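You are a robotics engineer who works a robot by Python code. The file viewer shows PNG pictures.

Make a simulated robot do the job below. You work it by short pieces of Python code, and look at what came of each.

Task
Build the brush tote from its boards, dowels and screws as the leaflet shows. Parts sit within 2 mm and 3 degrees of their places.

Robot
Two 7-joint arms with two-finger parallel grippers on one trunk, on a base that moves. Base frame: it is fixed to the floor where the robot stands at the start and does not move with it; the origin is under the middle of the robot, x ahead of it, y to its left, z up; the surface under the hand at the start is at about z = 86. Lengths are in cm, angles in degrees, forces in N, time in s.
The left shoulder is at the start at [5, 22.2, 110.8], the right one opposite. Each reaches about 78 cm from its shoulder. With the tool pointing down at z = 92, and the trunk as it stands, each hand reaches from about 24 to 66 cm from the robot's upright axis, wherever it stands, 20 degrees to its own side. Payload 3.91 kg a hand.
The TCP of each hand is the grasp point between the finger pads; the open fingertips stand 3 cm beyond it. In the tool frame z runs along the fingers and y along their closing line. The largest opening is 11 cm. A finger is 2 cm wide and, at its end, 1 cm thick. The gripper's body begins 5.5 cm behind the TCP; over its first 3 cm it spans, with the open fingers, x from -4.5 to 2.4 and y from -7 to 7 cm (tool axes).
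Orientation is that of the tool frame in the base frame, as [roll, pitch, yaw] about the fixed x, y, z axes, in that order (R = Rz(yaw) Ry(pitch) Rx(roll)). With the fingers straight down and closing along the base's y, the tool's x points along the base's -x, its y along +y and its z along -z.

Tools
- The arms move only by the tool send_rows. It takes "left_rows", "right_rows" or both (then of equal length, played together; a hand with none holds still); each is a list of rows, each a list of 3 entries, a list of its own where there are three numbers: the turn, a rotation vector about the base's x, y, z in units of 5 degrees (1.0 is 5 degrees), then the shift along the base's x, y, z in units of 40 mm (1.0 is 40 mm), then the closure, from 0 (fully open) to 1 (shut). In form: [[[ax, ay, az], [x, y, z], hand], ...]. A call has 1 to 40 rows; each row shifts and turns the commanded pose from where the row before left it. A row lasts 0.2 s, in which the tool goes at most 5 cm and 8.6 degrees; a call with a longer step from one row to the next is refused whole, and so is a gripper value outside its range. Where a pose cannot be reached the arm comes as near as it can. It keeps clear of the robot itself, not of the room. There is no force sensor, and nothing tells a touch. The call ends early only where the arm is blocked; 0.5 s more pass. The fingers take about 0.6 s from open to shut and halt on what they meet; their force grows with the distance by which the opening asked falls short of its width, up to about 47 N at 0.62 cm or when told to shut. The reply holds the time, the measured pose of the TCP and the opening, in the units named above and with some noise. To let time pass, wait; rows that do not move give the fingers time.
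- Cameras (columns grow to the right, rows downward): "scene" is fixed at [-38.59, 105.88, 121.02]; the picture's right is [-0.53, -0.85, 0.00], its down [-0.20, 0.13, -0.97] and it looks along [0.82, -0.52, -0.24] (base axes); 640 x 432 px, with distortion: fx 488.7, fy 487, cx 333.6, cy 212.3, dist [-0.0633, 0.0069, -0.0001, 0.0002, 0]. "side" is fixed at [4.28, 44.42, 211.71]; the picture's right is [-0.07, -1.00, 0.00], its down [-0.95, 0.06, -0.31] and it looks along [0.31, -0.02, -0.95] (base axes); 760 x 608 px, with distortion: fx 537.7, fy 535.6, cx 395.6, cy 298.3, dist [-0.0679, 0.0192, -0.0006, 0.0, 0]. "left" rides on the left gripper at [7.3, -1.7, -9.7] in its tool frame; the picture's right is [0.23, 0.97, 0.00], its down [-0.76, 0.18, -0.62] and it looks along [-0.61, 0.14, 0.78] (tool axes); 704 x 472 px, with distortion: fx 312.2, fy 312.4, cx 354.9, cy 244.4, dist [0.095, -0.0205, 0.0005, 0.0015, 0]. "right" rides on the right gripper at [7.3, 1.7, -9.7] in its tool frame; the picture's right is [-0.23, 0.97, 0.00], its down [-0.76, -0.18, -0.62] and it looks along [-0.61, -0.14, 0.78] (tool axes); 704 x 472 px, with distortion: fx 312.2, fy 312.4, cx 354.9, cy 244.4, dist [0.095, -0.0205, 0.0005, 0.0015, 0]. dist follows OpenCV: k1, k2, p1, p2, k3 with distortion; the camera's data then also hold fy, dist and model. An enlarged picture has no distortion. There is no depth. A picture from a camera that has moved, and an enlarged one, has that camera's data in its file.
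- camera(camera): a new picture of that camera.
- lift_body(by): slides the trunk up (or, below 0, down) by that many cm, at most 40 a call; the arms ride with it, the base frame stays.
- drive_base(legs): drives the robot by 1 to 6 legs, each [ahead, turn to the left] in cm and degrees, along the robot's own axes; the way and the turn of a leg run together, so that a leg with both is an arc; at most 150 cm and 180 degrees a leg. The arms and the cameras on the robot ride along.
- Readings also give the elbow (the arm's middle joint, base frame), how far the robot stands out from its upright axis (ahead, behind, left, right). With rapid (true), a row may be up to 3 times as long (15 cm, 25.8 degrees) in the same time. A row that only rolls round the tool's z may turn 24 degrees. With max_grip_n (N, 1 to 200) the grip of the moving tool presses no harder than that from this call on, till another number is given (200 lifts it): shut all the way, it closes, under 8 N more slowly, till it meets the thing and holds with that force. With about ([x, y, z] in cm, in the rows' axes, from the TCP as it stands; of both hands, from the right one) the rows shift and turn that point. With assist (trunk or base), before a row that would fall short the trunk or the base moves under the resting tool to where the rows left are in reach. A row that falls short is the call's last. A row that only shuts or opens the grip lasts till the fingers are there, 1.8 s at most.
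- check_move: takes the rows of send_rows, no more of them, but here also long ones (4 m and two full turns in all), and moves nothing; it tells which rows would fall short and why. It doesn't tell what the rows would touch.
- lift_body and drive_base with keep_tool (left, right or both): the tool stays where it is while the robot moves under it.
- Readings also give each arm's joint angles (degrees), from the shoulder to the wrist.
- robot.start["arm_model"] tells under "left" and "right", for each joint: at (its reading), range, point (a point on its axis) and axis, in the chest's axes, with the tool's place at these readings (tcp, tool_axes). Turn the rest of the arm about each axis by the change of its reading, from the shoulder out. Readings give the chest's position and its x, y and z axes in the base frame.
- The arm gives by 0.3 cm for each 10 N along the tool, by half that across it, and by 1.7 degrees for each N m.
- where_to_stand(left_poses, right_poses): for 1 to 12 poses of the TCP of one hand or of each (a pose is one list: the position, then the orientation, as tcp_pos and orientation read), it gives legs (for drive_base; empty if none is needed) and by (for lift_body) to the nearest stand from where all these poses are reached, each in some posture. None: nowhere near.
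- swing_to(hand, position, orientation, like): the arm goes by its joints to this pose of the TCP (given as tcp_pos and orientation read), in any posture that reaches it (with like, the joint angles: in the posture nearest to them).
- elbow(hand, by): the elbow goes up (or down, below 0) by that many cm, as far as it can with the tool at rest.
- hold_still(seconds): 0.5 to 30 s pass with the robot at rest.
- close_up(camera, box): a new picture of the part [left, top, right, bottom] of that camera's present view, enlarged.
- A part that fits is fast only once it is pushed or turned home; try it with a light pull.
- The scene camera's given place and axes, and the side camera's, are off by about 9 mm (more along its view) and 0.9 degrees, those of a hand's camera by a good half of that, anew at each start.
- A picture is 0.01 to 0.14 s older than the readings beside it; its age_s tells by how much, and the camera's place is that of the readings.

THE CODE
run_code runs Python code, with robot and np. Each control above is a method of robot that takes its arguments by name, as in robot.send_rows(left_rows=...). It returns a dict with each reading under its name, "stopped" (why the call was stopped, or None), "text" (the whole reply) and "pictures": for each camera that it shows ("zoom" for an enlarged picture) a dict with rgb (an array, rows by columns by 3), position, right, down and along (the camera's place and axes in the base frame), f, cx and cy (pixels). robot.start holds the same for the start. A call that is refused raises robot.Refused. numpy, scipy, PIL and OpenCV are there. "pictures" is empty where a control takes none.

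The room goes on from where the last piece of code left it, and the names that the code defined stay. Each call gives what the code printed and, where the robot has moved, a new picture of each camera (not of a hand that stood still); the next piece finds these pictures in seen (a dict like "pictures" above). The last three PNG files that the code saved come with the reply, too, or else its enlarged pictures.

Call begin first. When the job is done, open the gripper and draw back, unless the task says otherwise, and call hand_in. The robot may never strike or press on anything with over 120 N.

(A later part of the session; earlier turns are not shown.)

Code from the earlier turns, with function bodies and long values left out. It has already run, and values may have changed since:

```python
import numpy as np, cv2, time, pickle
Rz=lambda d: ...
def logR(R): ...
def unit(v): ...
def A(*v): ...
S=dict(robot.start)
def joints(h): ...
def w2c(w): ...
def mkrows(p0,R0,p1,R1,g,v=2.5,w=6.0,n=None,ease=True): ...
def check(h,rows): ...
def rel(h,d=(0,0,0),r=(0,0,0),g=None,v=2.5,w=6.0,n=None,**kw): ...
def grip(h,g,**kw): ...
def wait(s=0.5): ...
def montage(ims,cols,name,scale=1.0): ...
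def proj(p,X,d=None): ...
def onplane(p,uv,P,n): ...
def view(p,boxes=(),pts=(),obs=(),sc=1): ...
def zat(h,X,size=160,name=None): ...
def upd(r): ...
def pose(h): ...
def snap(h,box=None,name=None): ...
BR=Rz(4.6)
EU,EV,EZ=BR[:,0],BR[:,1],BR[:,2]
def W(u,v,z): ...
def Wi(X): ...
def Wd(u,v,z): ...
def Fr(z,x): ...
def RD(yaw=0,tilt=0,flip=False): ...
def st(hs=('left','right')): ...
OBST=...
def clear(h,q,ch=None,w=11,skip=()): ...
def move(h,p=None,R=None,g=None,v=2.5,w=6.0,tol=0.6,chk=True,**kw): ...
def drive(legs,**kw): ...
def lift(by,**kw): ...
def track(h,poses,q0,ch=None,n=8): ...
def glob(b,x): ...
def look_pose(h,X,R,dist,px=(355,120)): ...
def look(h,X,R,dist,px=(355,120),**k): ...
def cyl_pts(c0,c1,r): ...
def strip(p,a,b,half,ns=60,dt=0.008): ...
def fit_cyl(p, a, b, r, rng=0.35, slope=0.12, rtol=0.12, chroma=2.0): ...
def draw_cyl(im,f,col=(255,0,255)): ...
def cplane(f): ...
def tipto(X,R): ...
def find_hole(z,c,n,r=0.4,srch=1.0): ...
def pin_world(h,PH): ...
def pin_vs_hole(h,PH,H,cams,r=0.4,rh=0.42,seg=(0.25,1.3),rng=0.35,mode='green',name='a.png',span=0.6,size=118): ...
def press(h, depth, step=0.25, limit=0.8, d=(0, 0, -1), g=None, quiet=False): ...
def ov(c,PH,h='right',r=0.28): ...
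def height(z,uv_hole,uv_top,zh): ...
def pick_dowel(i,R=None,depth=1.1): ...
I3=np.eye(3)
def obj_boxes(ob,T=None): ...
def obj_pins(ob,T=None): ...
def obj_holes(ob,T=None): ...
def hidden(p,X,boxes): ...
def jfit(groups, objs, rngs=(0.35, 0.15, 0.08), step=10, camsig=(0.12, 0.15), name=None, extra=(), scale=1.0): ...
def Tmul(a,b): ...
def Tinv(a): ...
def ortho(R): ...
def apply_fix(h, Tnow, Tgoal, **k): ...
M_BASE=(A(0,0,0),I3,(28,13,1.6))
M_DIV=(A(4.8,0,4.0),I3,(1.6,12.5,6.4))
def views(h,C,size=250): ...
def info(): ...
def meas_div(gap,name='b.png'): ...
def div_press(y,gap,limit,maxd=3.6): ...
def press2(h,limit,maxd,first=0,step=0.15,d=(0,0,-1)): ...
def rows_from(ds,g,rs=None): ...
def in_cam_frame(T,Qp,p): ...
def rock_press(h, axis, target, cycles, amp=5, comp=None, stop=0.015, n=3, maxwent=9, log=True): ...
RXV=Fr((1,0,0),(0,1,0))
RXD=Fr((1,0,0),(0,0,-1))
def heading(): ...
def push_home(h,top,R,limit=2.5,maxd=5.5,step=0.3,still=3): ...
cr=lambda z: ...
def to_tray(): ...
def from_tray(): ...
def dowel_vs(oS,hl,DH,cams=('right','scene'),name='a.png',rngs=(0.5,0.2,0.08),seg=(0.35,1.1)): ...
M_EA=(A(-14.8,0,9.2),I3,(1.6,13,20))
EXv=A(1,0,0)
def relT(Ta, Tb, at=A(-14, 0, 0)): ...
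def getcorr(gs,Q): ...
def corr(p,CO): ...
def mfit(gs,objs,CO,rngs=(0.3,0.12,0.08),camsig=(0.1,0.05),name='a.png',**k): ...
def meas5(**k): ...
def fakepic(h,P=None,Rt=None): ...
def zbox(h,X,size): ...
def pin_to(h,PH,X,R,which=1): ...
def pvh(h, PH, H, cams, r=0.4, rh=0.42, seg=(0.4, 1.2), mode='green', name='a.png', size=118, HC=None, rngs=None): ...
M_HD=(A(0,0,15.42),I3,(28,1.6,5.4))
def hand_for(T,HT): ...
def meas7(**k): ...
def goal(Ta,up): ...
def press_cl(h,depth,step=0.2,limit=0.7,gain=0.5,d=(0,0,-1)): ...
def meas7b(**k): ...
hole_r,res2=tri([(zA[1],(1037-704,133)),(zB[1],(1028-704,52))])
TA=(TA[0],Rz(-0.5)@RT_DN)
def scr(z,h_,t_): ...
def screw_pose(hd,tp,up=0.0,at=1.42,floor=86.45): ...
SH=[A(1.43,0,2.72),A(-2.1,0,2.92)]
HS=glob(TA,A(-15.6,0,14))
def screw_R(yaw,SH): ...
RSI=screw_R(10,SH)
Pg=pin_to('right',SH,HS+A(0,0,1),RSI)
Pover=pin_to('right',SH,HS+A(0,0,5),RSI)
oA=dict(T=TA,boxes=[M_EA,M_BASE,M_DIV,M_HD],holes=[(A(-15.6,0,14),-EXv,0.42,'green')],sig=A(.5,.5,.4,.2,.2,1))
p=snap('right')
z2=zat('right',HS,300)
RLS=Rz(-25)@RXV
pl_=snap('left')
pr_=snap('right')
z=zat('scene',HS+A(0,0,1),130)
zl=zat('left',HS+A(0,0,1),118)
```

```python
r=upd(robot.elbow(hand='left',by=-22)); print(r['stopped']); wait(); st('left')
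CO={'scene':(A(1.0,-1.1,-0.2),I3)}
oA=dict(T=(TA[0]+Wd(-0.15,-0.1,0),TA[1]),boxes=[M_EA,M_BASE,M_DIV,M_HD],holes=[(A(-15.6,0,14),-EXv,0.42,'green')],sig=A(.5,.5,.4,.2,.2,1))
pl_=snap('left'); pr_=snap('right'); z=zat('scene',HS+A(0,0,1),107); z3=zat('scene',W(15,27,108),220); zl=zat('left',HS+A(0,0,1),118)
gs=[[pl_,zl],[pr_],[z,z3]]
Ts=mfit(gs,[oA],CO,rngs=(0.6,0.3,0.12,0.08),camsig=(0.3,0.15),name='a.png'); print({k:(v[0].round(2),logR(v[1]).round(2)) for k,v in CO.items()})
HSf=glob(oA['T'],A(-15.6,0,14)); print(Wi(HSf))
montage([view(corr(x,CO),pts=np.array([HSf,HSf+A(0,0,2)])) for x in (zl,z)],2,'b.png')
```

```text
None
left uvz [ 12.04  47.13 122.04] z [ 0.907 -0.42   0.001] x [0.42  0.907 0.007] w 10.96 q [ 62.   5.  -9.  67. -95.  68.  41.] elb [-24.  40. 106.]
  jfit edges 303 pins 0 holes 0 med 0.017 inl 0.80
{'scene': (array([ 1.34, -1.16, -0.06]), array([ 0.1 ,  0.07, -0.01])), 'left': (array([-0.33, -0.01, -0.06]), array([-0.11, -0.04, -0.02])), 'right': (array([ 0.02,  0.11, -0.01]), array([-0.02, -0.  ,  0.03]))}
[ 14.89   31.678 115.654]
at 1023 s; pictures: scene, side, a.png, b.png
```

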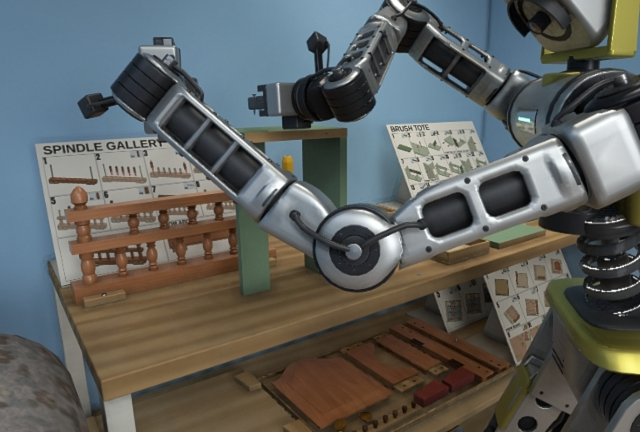

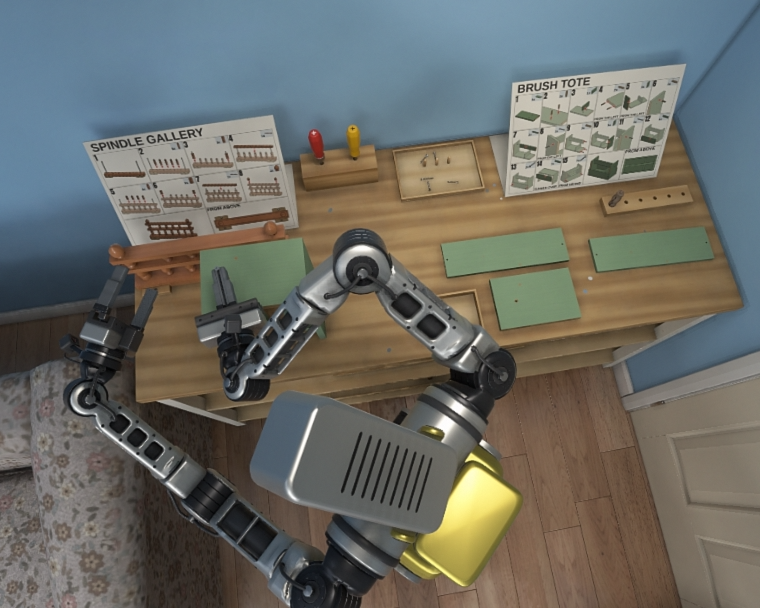

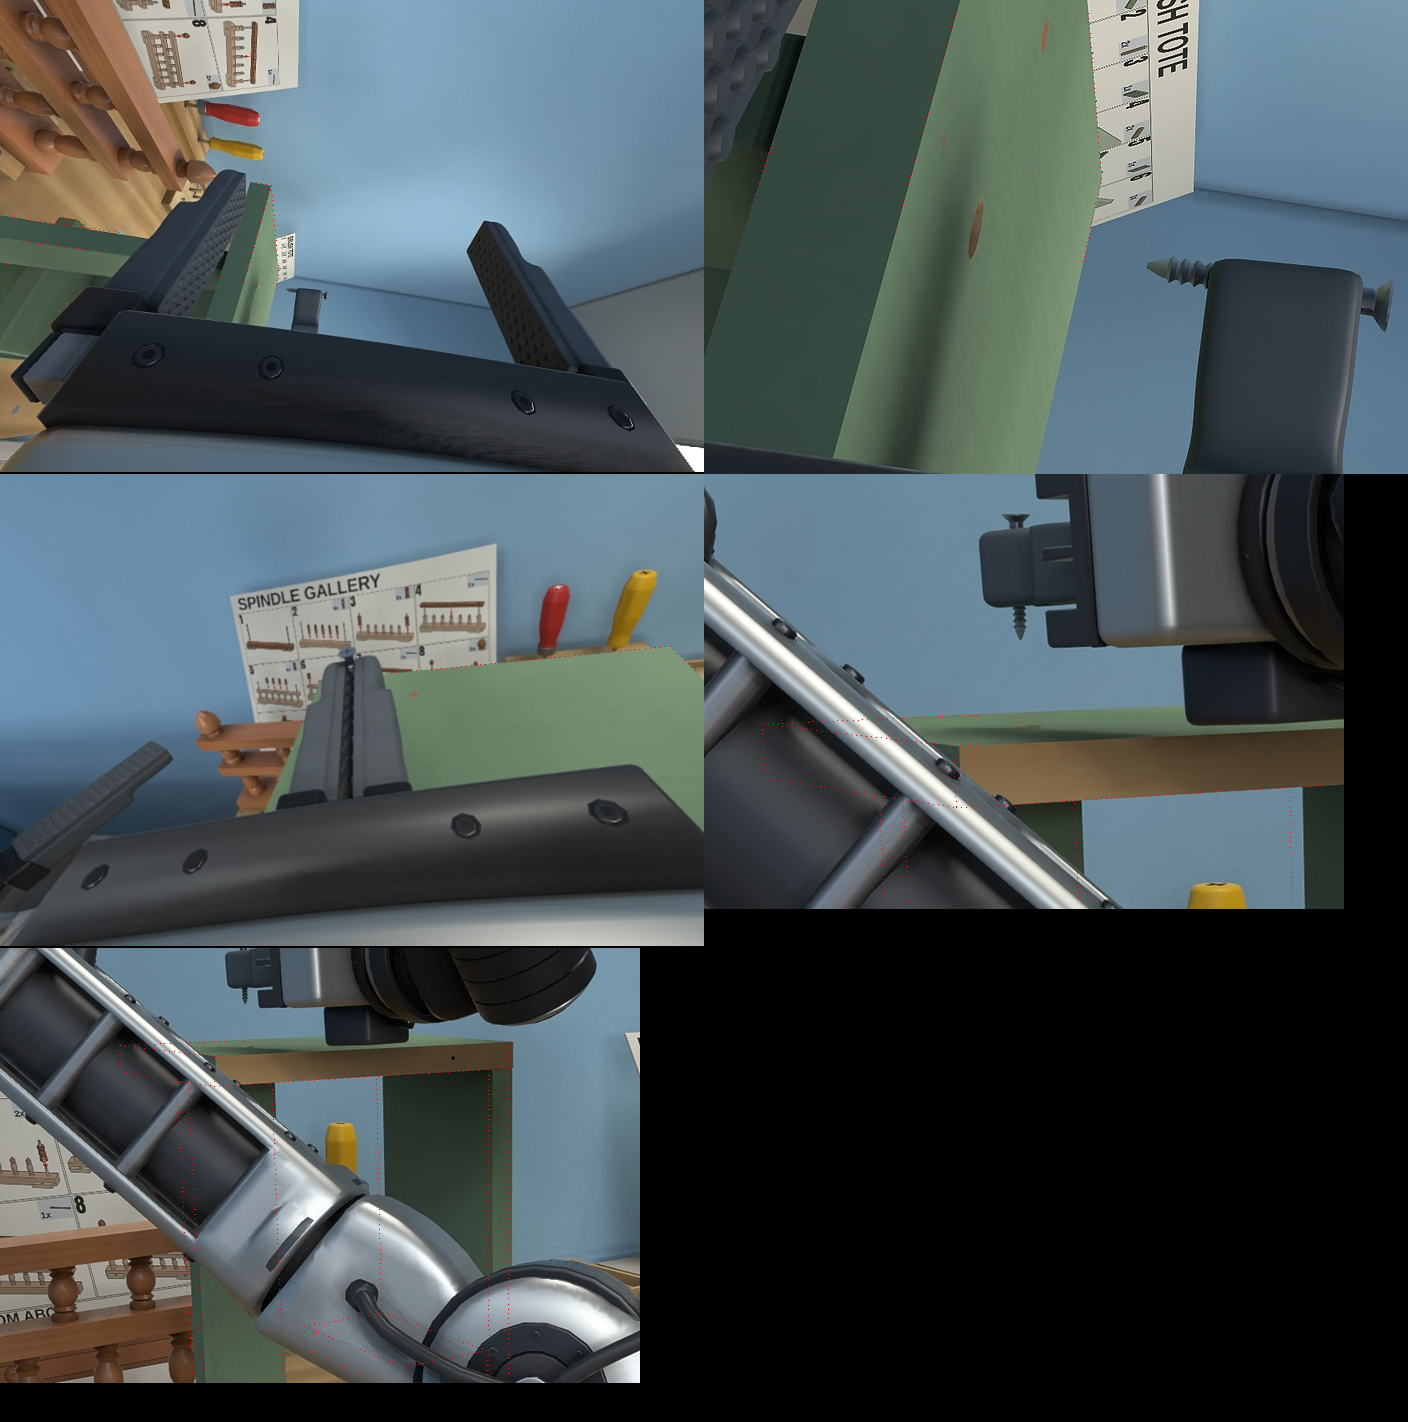

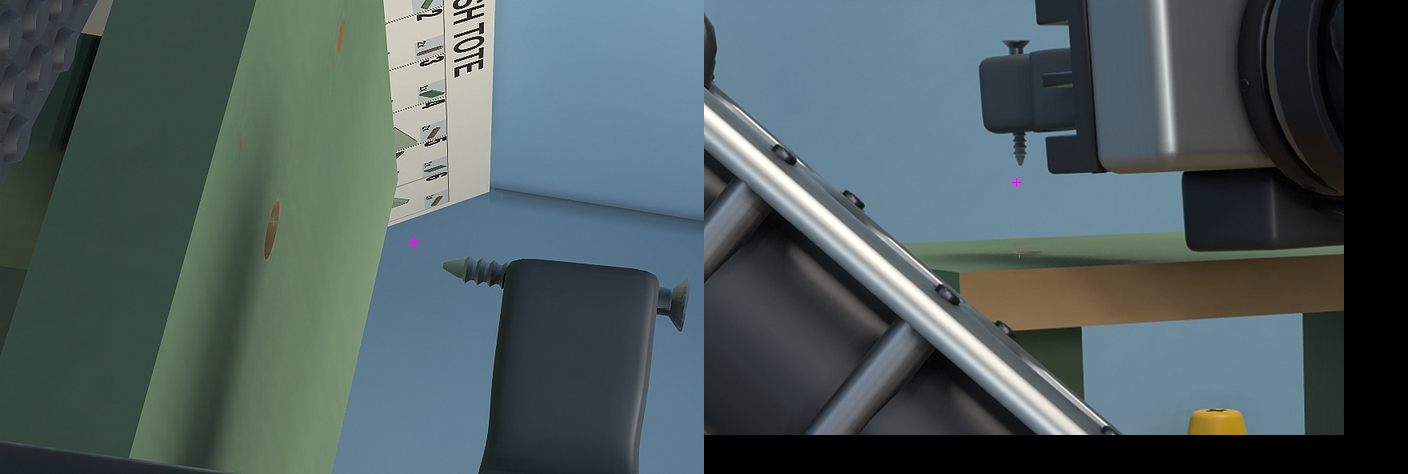

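```python
def lat(z,uva,uvb,X):
    # a minus b across the view, and in height, both taken on the upright plane through X
    f=unit((X-z['o'])*A(1,1,0)); a,b=onplane(z,[uva,uvb],X,f); n=np.cross(EZ,f); return n,(a-b)@n,(a-b)[2]
def solve2(L):
    s=np.linalg.lstsq(np.array([l[0][:2] for l in L]),np.array([l[1] for l in L]),rcond=None)[0]; s=A(s[0],s[1],np.mean([l[2] for l in L]))
    print('  ',[(round(l[1],3),round(l[2],3)) for l in L],'->',(BR.T@s).round(3)); return s
s=solve2([lat(zl,(272,230),(443,264),HSf),lat(z,(324,252.5),(316.5,166),HSf)])
t=solve2([lat(zl,(686,306),(443,264),HSf),lat(z,(312.5,41),(316.5,166),HSf)])
rel('right',(s[0],s[1],s[2]+0.45),v=0.5); wait()
zl=zat('left',HS+A(0,0,1),118); z=zat('scene',HS+A(0,0,1),107)
def crop(z,X,half=70,k=4):
    u,v=proj(z,X)[0].round().astype(int); im=np.asarray(z['rgb']); u=int(np.clip(u,half,im.shape[1]-half)); v=int(np.clip(v,half,im.shape[0]-half))
    z['crop']=(u-half,v-half,k); return cv2.resize(im[v-half:v+half,u-half:u+half],None,fx=k,fy=k,interpolation=cv2.INTER_CUBIC)
def uc(z,x,y): return (z['crop'][0]+(x+0.5)/z['crop'][2]-0.5,z['crop'][1]+(y+0.5)/z['crop'][2]-0.5)
montage([crop(zl,HS+A(0,0,0.3),80),crop(z,HS+A(0,0,0.3),40,8)],2,'a.png')
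```

```text
[(np.float64(0.122), np.float64(-2.442)), (np.float64(-0.113), np.float64(-2.513))] -> [ 0.201 -0.234 -2.477]
   [(np.float64(-0.088), np.float64(3.541)), (np.float64(-0.036), np.float64(3.571))] -> [-0.096  0.01   3.556]
at 1025 s; pictures: scene, right, side, a.png
```

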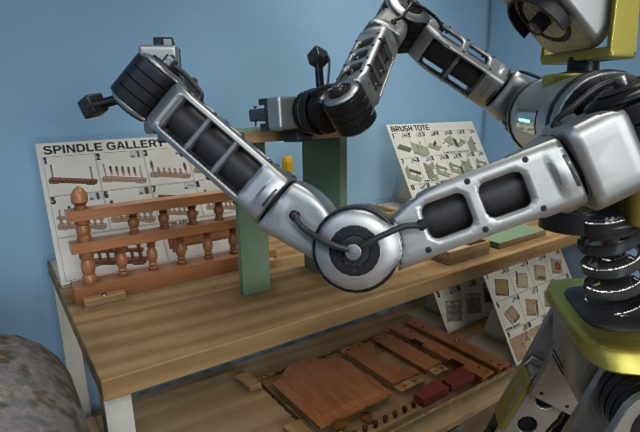

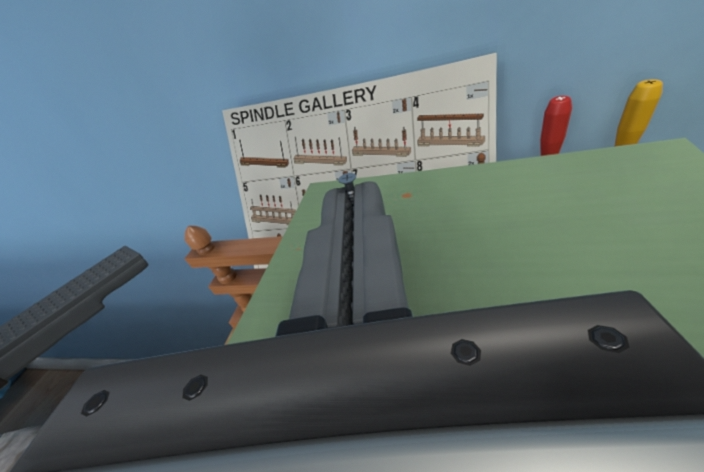

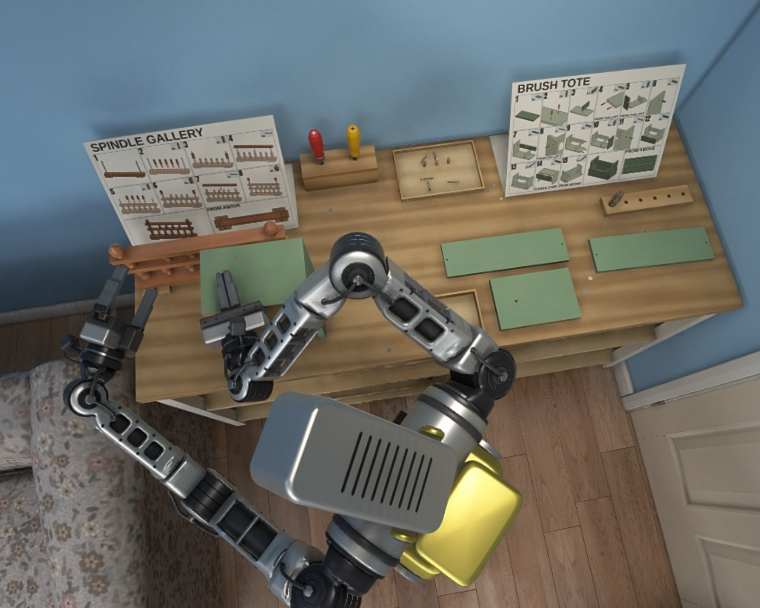

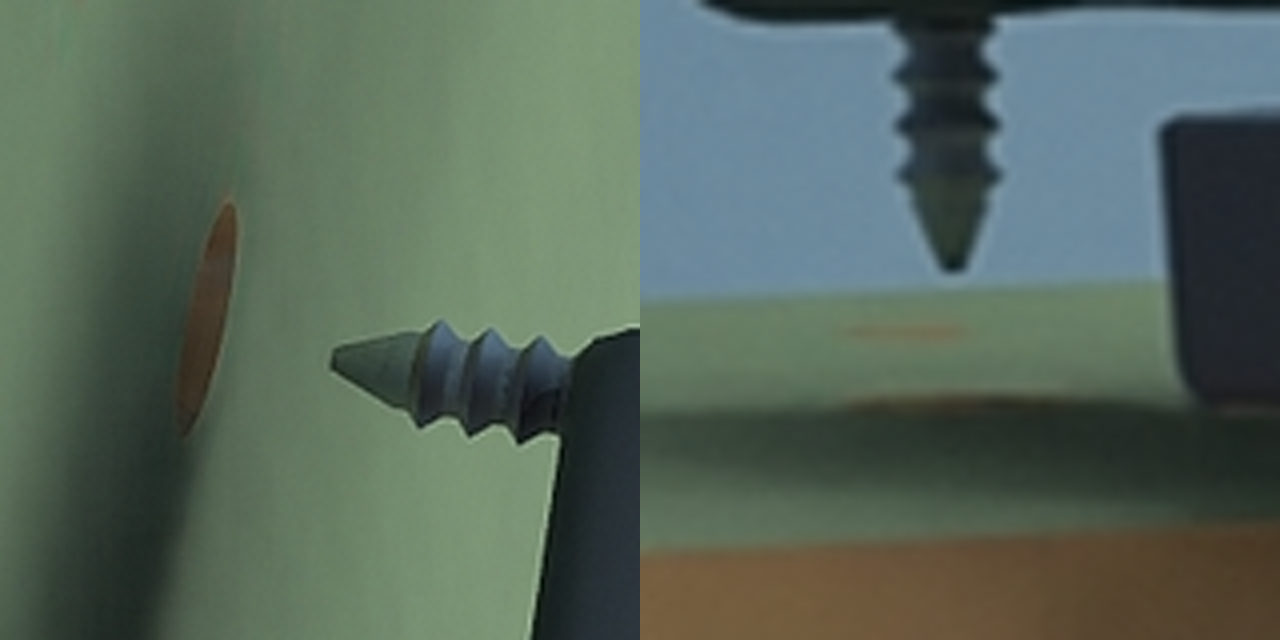

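```python
s=solve2([lat(zl,uc(zl,207,318),uc(zl,332,360),HSf),lat(z,uc(z,320,402),uc(z,313,272),HSf)])
tipw=pin_world('right',SH)[1]-pose('right')[0]
rel('right',(s[0],s[1],s[2]+0.15),r=EV*1.2,v=0.3,about=tipw.tolist())
done,lag=press('right',1.0,step=0.17,limit=0.22); wait()
zl=zat('left',HS+A(0,0,1),118); z=zat('scene',HS+A(0,0,1),107)
montage([crop(zl,HS+A(0,0,1.2),160,2),crop(z,HS+A(0,0,1.2),80,4)],2,'a.png')
```

```text
[(np.float64(0.082), np.float64(-0.454)), (np.float64(-0.006), np.float64(-0.474))] -> [ 0.105 -0.062 -0.464]
press (sent,lag): [(0.17, 0.03), (0.34, 0.01), (0.51, -0.09), (0.68, -0.01), (0.85, 0.04), (1.0, -0.05)] side [0.1  0.25 0.  ]
at 1029 s; pictures: scene, right, side, a.png
```

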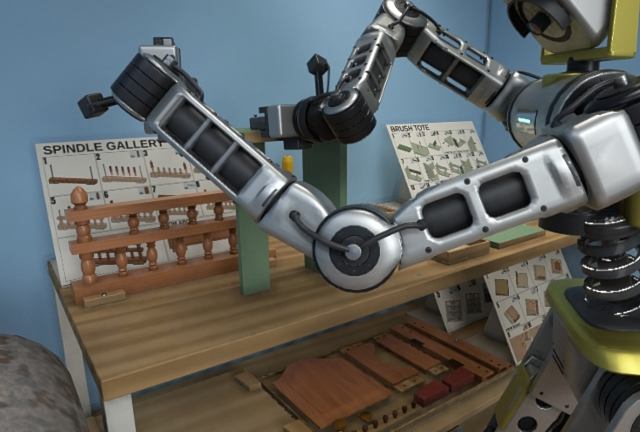

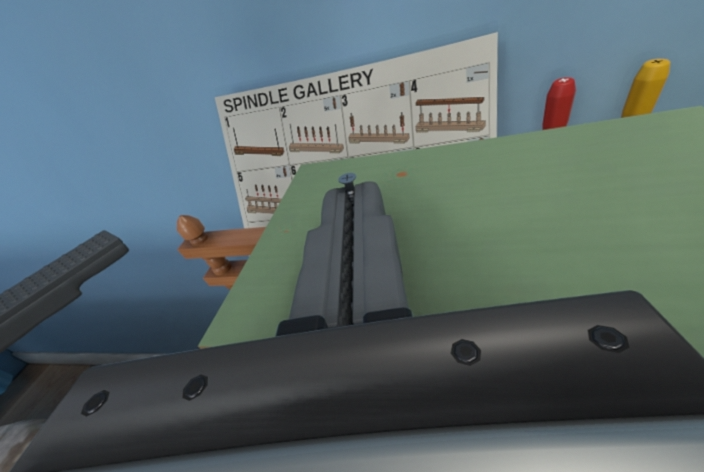

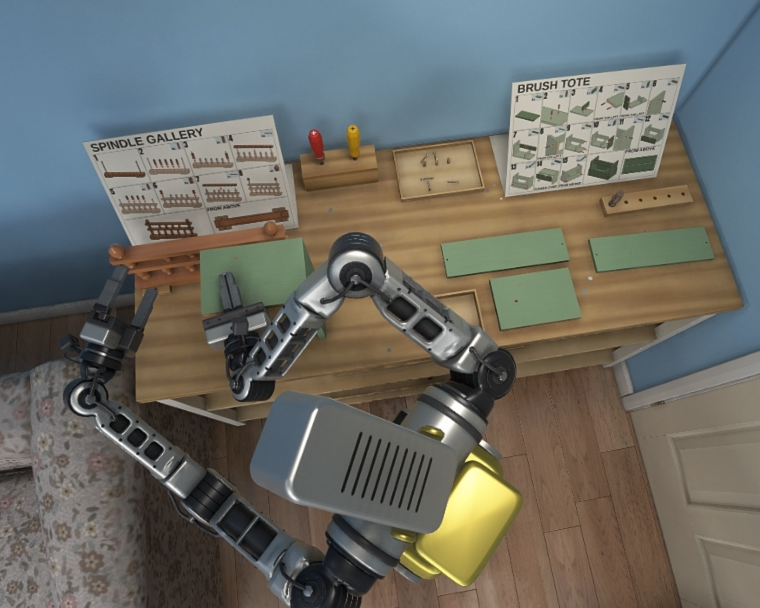

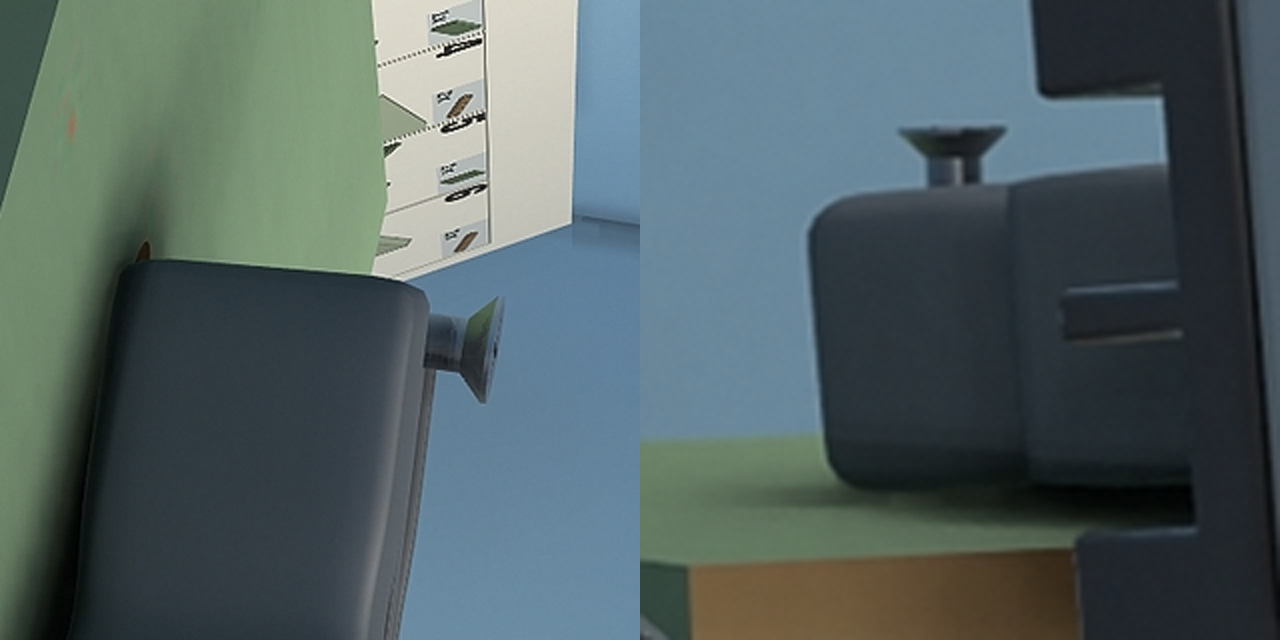

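```python
grip('right',w2c(0.65)); wait(); grip('right',w2c(1.6)); wait()
rel('right',-RSI[:,2]*2.5+A(0,0,0.3),v=0.6); wait()
zl=zat('left',HS+A(0,0,1),118); z=zat('scene',HS+A(0,0,1),107); zr=zat('right',HS+A(0,0,1),118)
montage([crop(zl,HS+A(0,0,1.2),160,2),crop(z,HS+A(0,0,1.2),80,4),zr],2,'a.png')
```

```text
at 1033 s; pictures: scene, right, side, a.png
```

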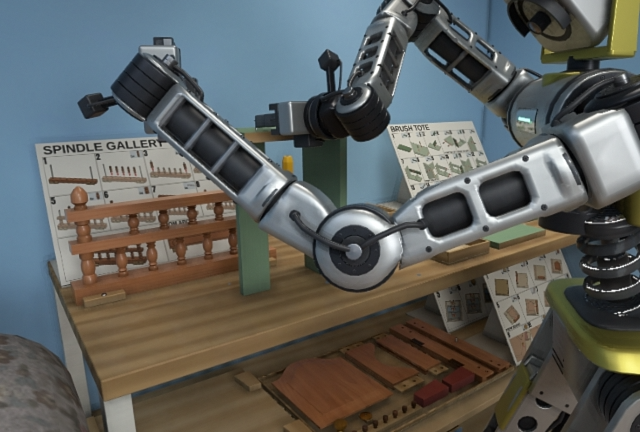

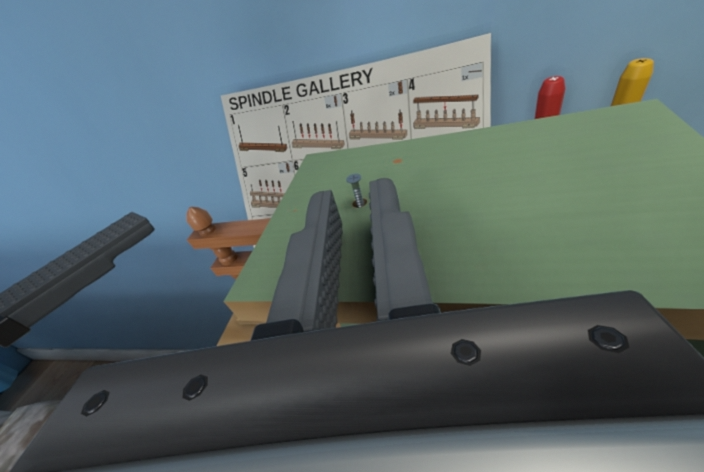

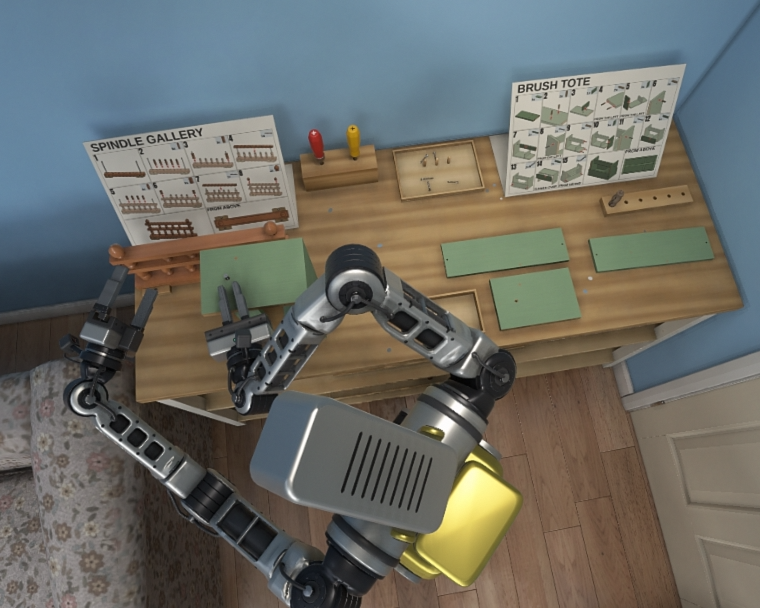

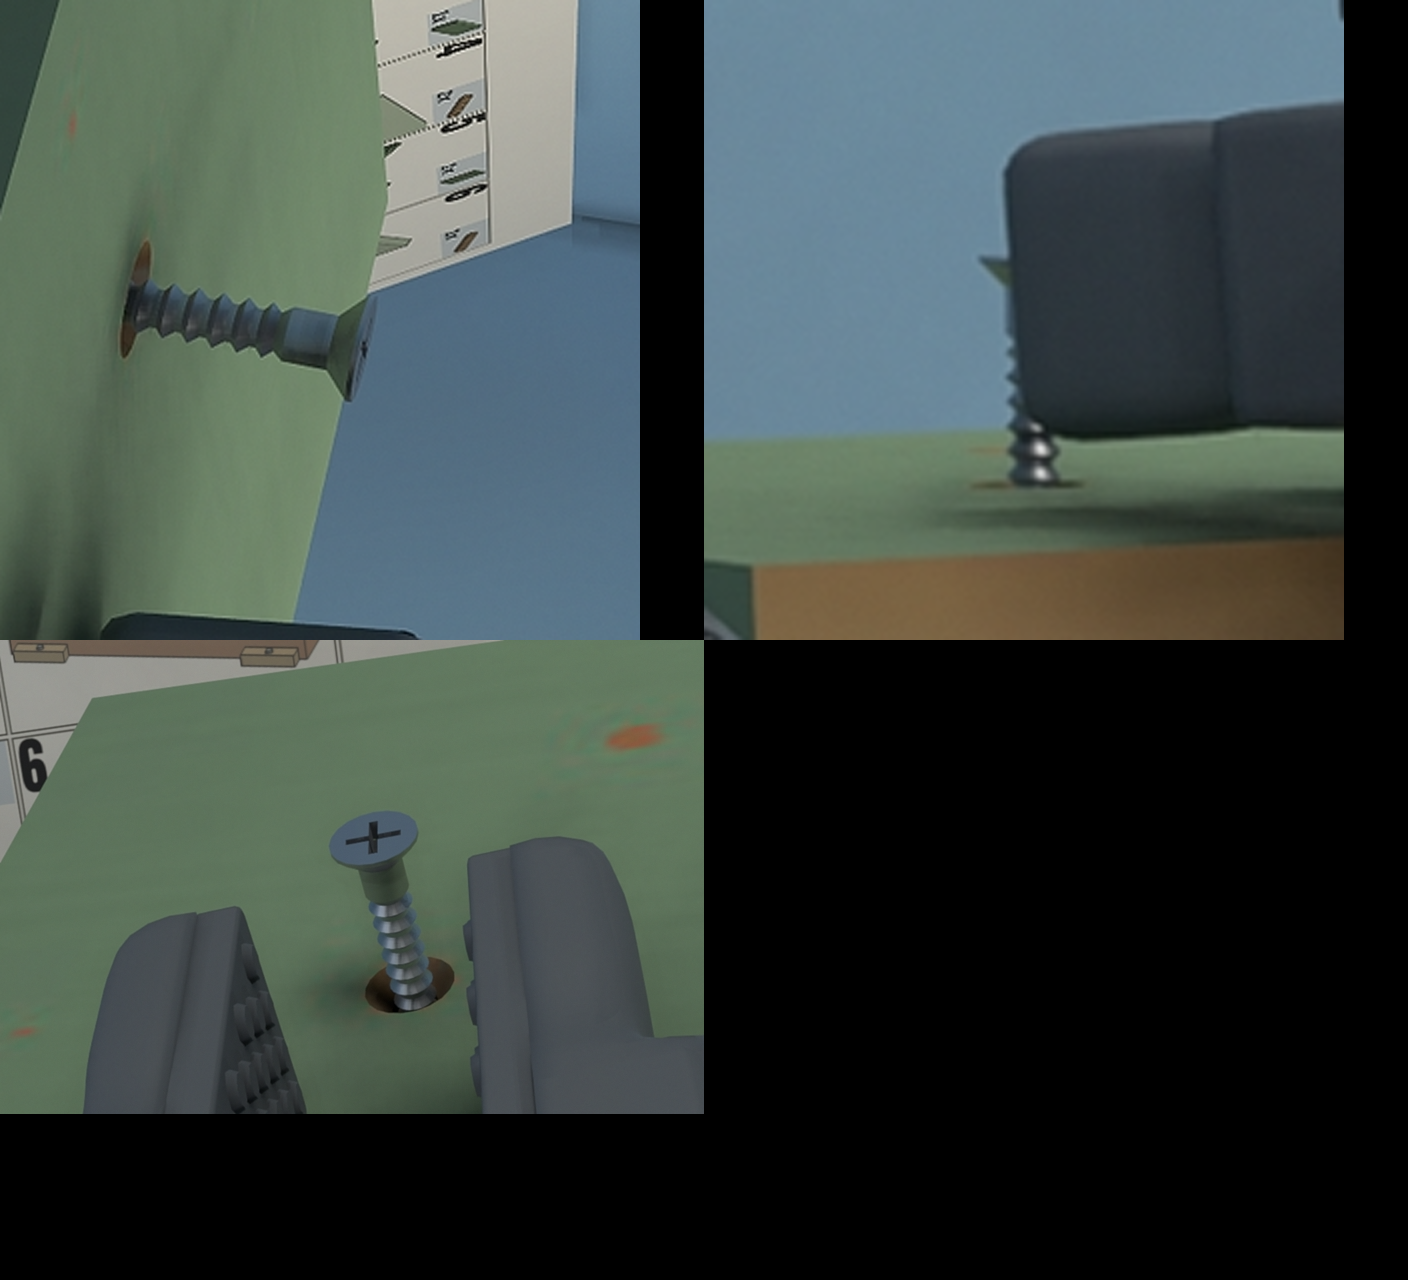

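```python
OBST['asm']=(8.3,21.5,16.9,37.1,86,117.6)
rel('right',A(0,0,4.5),v=1.2)
for p_,R_ in [(W(13,27,125.5),RD(16,85,True)),(W(26,20,127),RD(25,85,True)),(W(32,10,125),Fr((1,1,0),(1,-1,0))),(W(36,2,118),RD(55,50)),(W(36,3,112),RD(70,0))]:
    move('right',p_,R_,v=2.5,w=7)
move('left',W(2,52,113),Rz(15)@RXV,v=2.5); move('left',W(-13,50,101),Rz(45)@RXV,v=2.5)
st()
drive([[0,39.5]],keep_tool='right'); st()
```

```text
Traceback (most recent call last):
  File "code164", line 5, in <module>
    move('left',W(2,52,113),Rz(15)@RXV,v=2.5); move('left',W(-13,50,101),Rz(45)@RXV,v=2.5)
                                               ~~~~^^^^^^^^^^^^^^^^^^^^^^^^^^^^^^^^^^^^^^^
Stop: not moved: left hand would fall short: row 8, 9 (row 8: the arm would meet the robot's body; short by 0.7 cm and 1.0 degrees; another posture of the arm reaches the last pose; with assist the robot looks for a place from which the rows are in reach)
at 1048 s; pictures: scene, right, left, side
```

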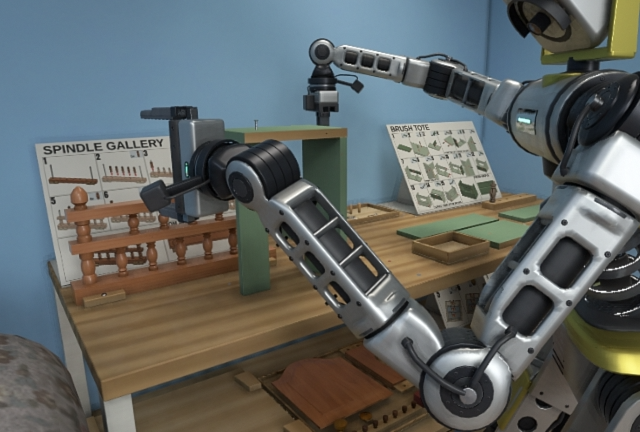

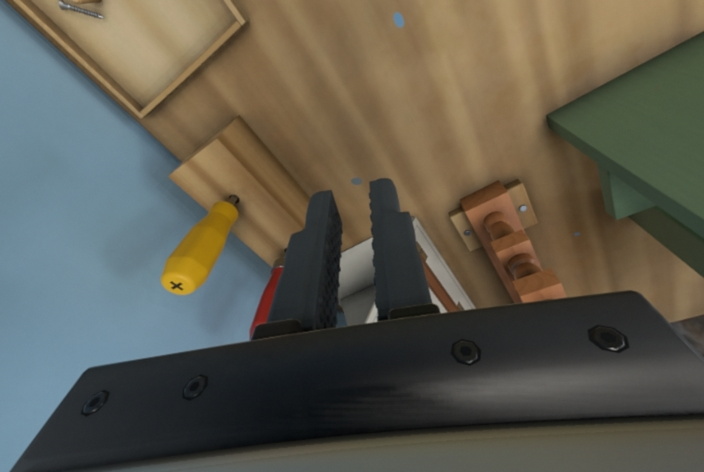

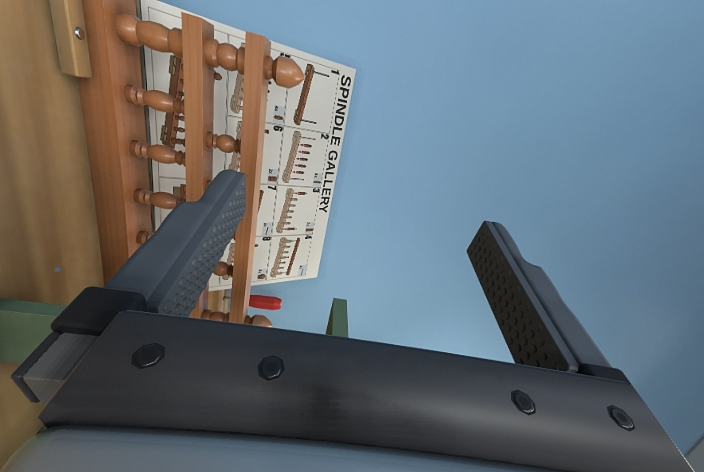

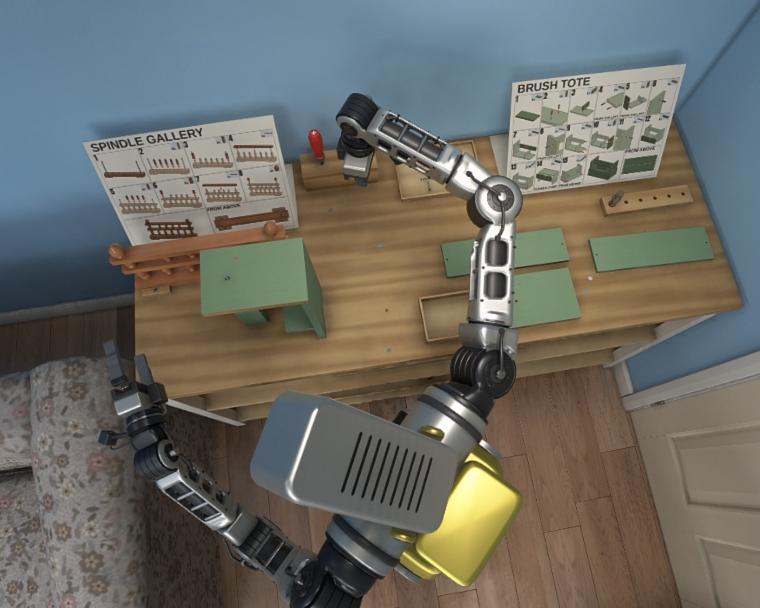

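```python
r=upd(robot.elbow(hand='left',by=10)); st('left')
move('left',W(-10,50,108),Rz(40)@RXV,v=2.5); st('left')
drive([[0,39.5]],keep_tool='right'); st()
```

```text
left uvz [  2.11  51.94 113.1 ] z [0.967 0.256 0.002] x [-0.256  0.967 -0.002] w 10.96 q [  45.   44.  -40.  108. -151.   26.  122.] elb [-43.  45. 103.]
Traceback (most recent call last):
  File "code165", line 2, in <module>
    move('left',W(-10,50,108),Rz(40)@RXV,v=2.5); st('left')
    ~~~~^^^^^^^^^^^^^^^^^^^^^^^^^^^^^^^^^^^^^^^
Stop: not moved: left hand would fall short: row 6, 7 (row 6: the arm would meet the robot's body; short by 0.4 cm and 1.0 degrees; another posture of the arm reaches the last pose; with assist the robot looks for a place from which the rows are in reach)
at 1050 s; pictures: scene, side
```

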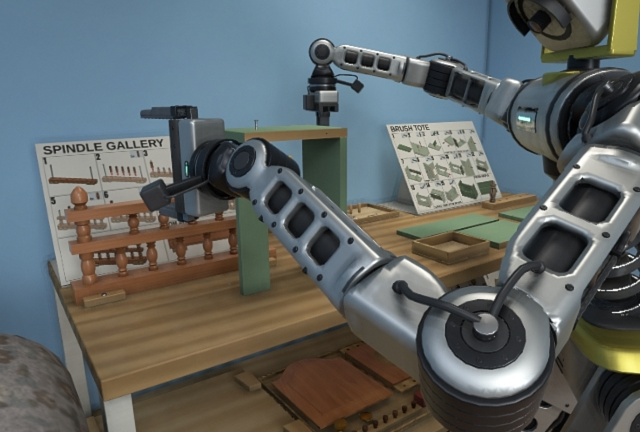

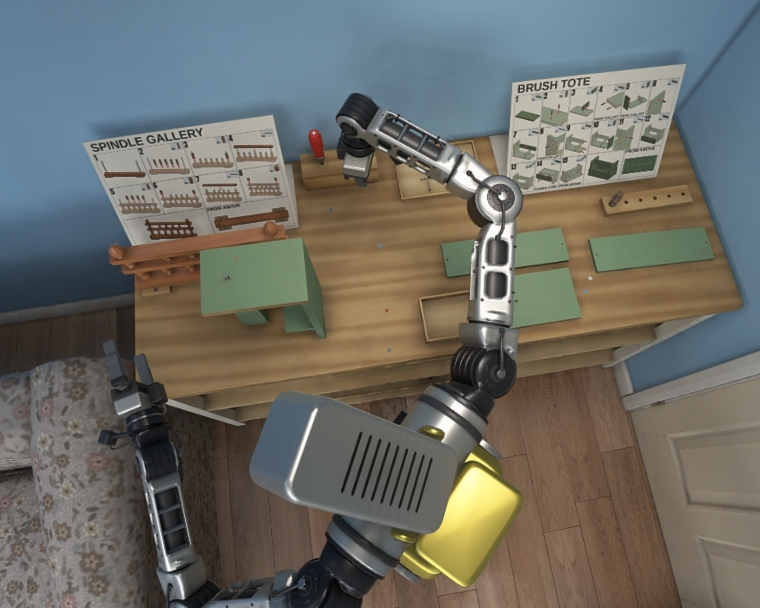

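```python
move('left',W(-3,48,112),Rz(15)@RXV,v=2.5,g=w2c(8)); st('left')
drive([[0,39.5]],keep_tool='right'); st()
```

```text
left uvz [ -3.03  47.85 112.05] z [0.967 0.256 0.002] x [-0.256  0.967 -0.001] w 7.94 q [  28.   44.  -25.  123. -151.   33.  116.] elb [-47.  42.  99.]
robot [-29.3   0.1 117.8] 59.199999999999996 None
left uvz [-15.62  52.93 111.91] z [0.871 0.492 0.   ] x [-0.492  0.871 -0.   ] w 7.94 q [  27.   43.  -24.  123. -151.   34.  115.] elb [-56.  36.  99.]
right uvz [ 35.94   2.96 112.1 ] z [ 0.002 -0.002 -1.   ] x [-0.34  -0.94   0.002] w 1.56 q [ 125.   84. -103.   82.   90. -112.  -13.] elb [ 20. -18. 120.]
at 1054 s; pictures: scene, left, side
```

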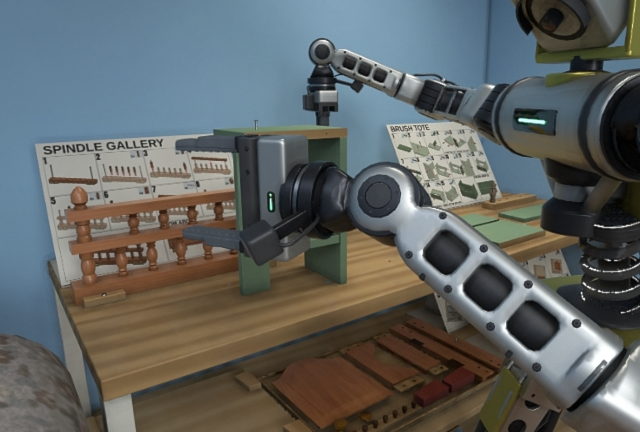

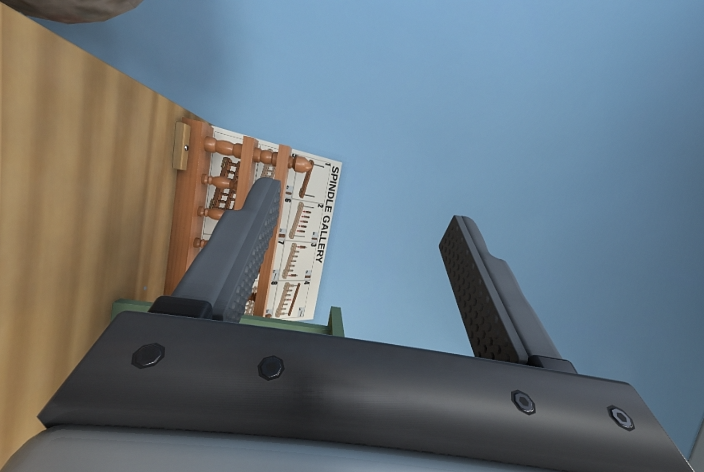

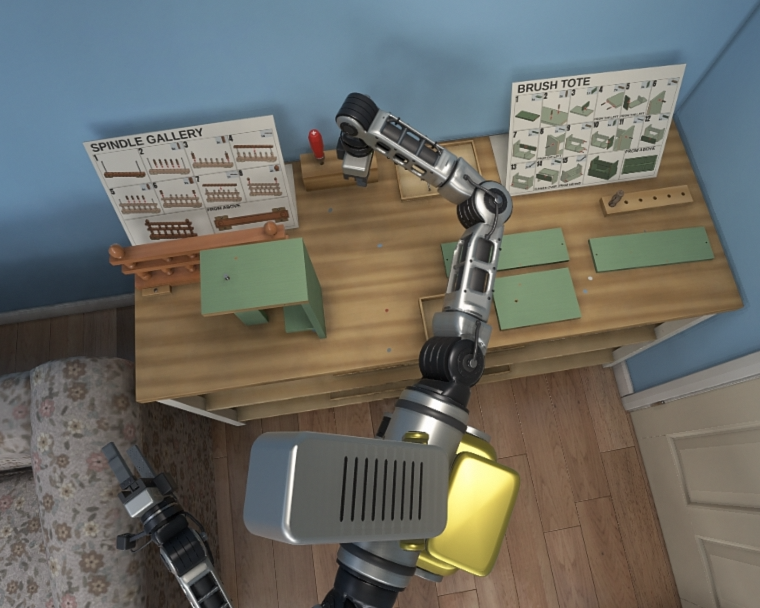

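```python
print(S['text'][-400:])
move('right',W(38,3,112),RD(40,20),v=2)
lift(5.3,keep_tool='right')
def hdg(): return S['robot x, y, heading'][2]-4.6
drive([[0,83-hdg()]],keep_tool='right'); 
if abs(hdg()-83)<2: drive([[6,0]],keep_tool='right')
st()
```

```text
, -105.2]
right_grip_width: 1.56
right_joint angles: [125.1, 83.9, -103.1, 82.3, 90.5, -112.1, -13.0]
right_elbow: [50.09, 23.25, 120.32]
trunk travel left (down, up): [-42.0, 6.3]
robot x, y, heading: [-0.56, 37.55, 63.8]
stands out: [55.5, 29.3, 49.2, 60.5]
chest position: [-0.25, 37.78, 117.84]
chest axes: [[0.4426, 0.8967, 0.0], [-0.8967, 0.4426, -0.0001], [-0.0001, 0.0, 1.0]]
cut short: leg 1
chest [-29.3   0.1 123. ] None
robot [-29.3   0.1 123. ] 82.80000000000001 None
robot [-28.5   6.  123. ] 83.0 None
left uvz [-37.38  59.87 117.15] z [ 0.598  0.801 -0.001] x [-0.801  0.598  0.   ] w 7.94 q [  27.   43.  -24.  123. -152.   34.  115.] elb [-68.  28. 104.]
right uvz [ 38.1    3.05 112.05] z [ 0.26   0.224 -0.939] x [-0.719 -0.604 -0.343] w 1.56 q [ 121.  138.  -74.  100.   71. -108.   -5.] elb [ 13. -13. 113.]
at 1064 s; pictures: scene, right, left, side
```

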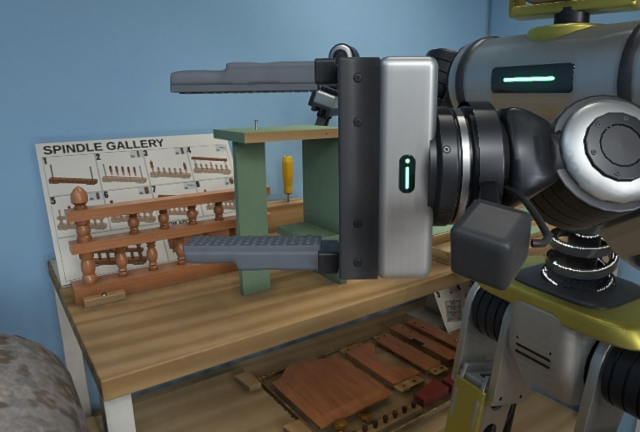

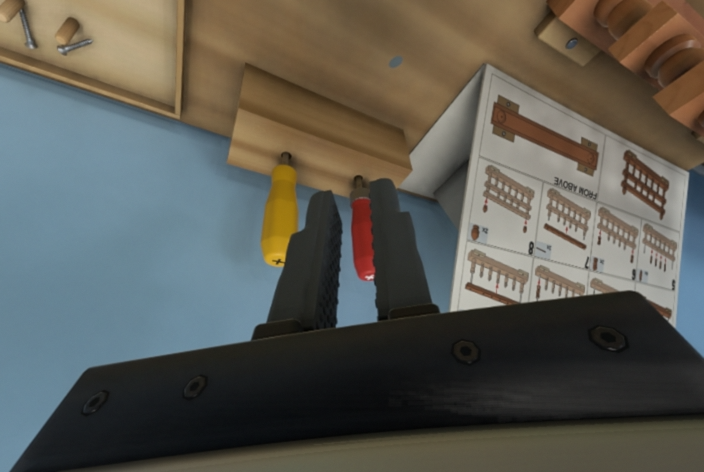

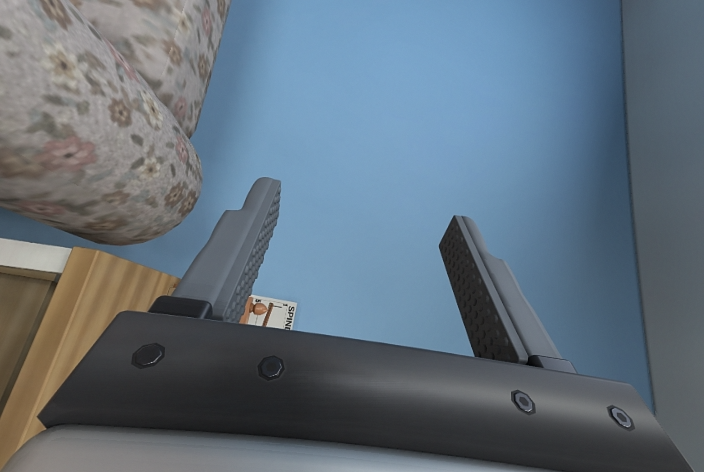

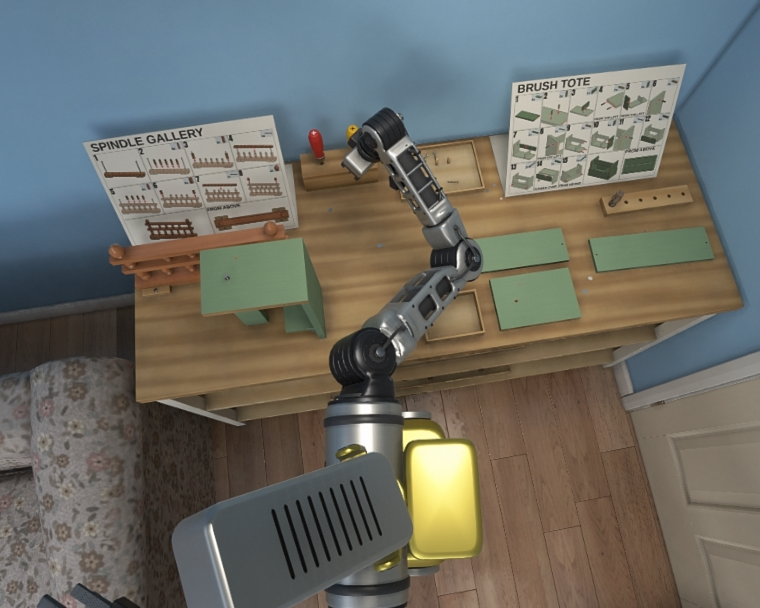

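```python
DT=W(51.9,12.3,105.8); RG=RD(70,0)
print(check('right',mkrows(*pose('right'),DT+A(0,0,4.5),RG,0,n=10)+mkrows(DT+A(0,0,4.5),RG,DT-A(0,0,5.1),RG,0,n=5)))
move('right',W(47,7,113),RD(0,8),g=w2c(5.5),v=2.5); wait(); zd1=zat('right',DT-A(0,0,5),230)
move('right',DT+A(0,0,4.5),RG,v=2); wait(); zd2=zat('right',DT-A(0,0,4),300)
montage([view(z,pts=[DT,hole_r]) for z in (zd1,zd2)],2,'a.png'); st('right')
```

```text
every row is in reach
right uvz [ 51.9   12.22 110.39] z [ 0.002 -0.001 -1.   ] x [-0.346 -0.938 -0.   ] w 5.48 q [  92.   88.  -56.   22.   56. -103.  -57.] elb [ 24.   7. 124.]
at 1070 s; pictures: scene, right, side, a.png
```

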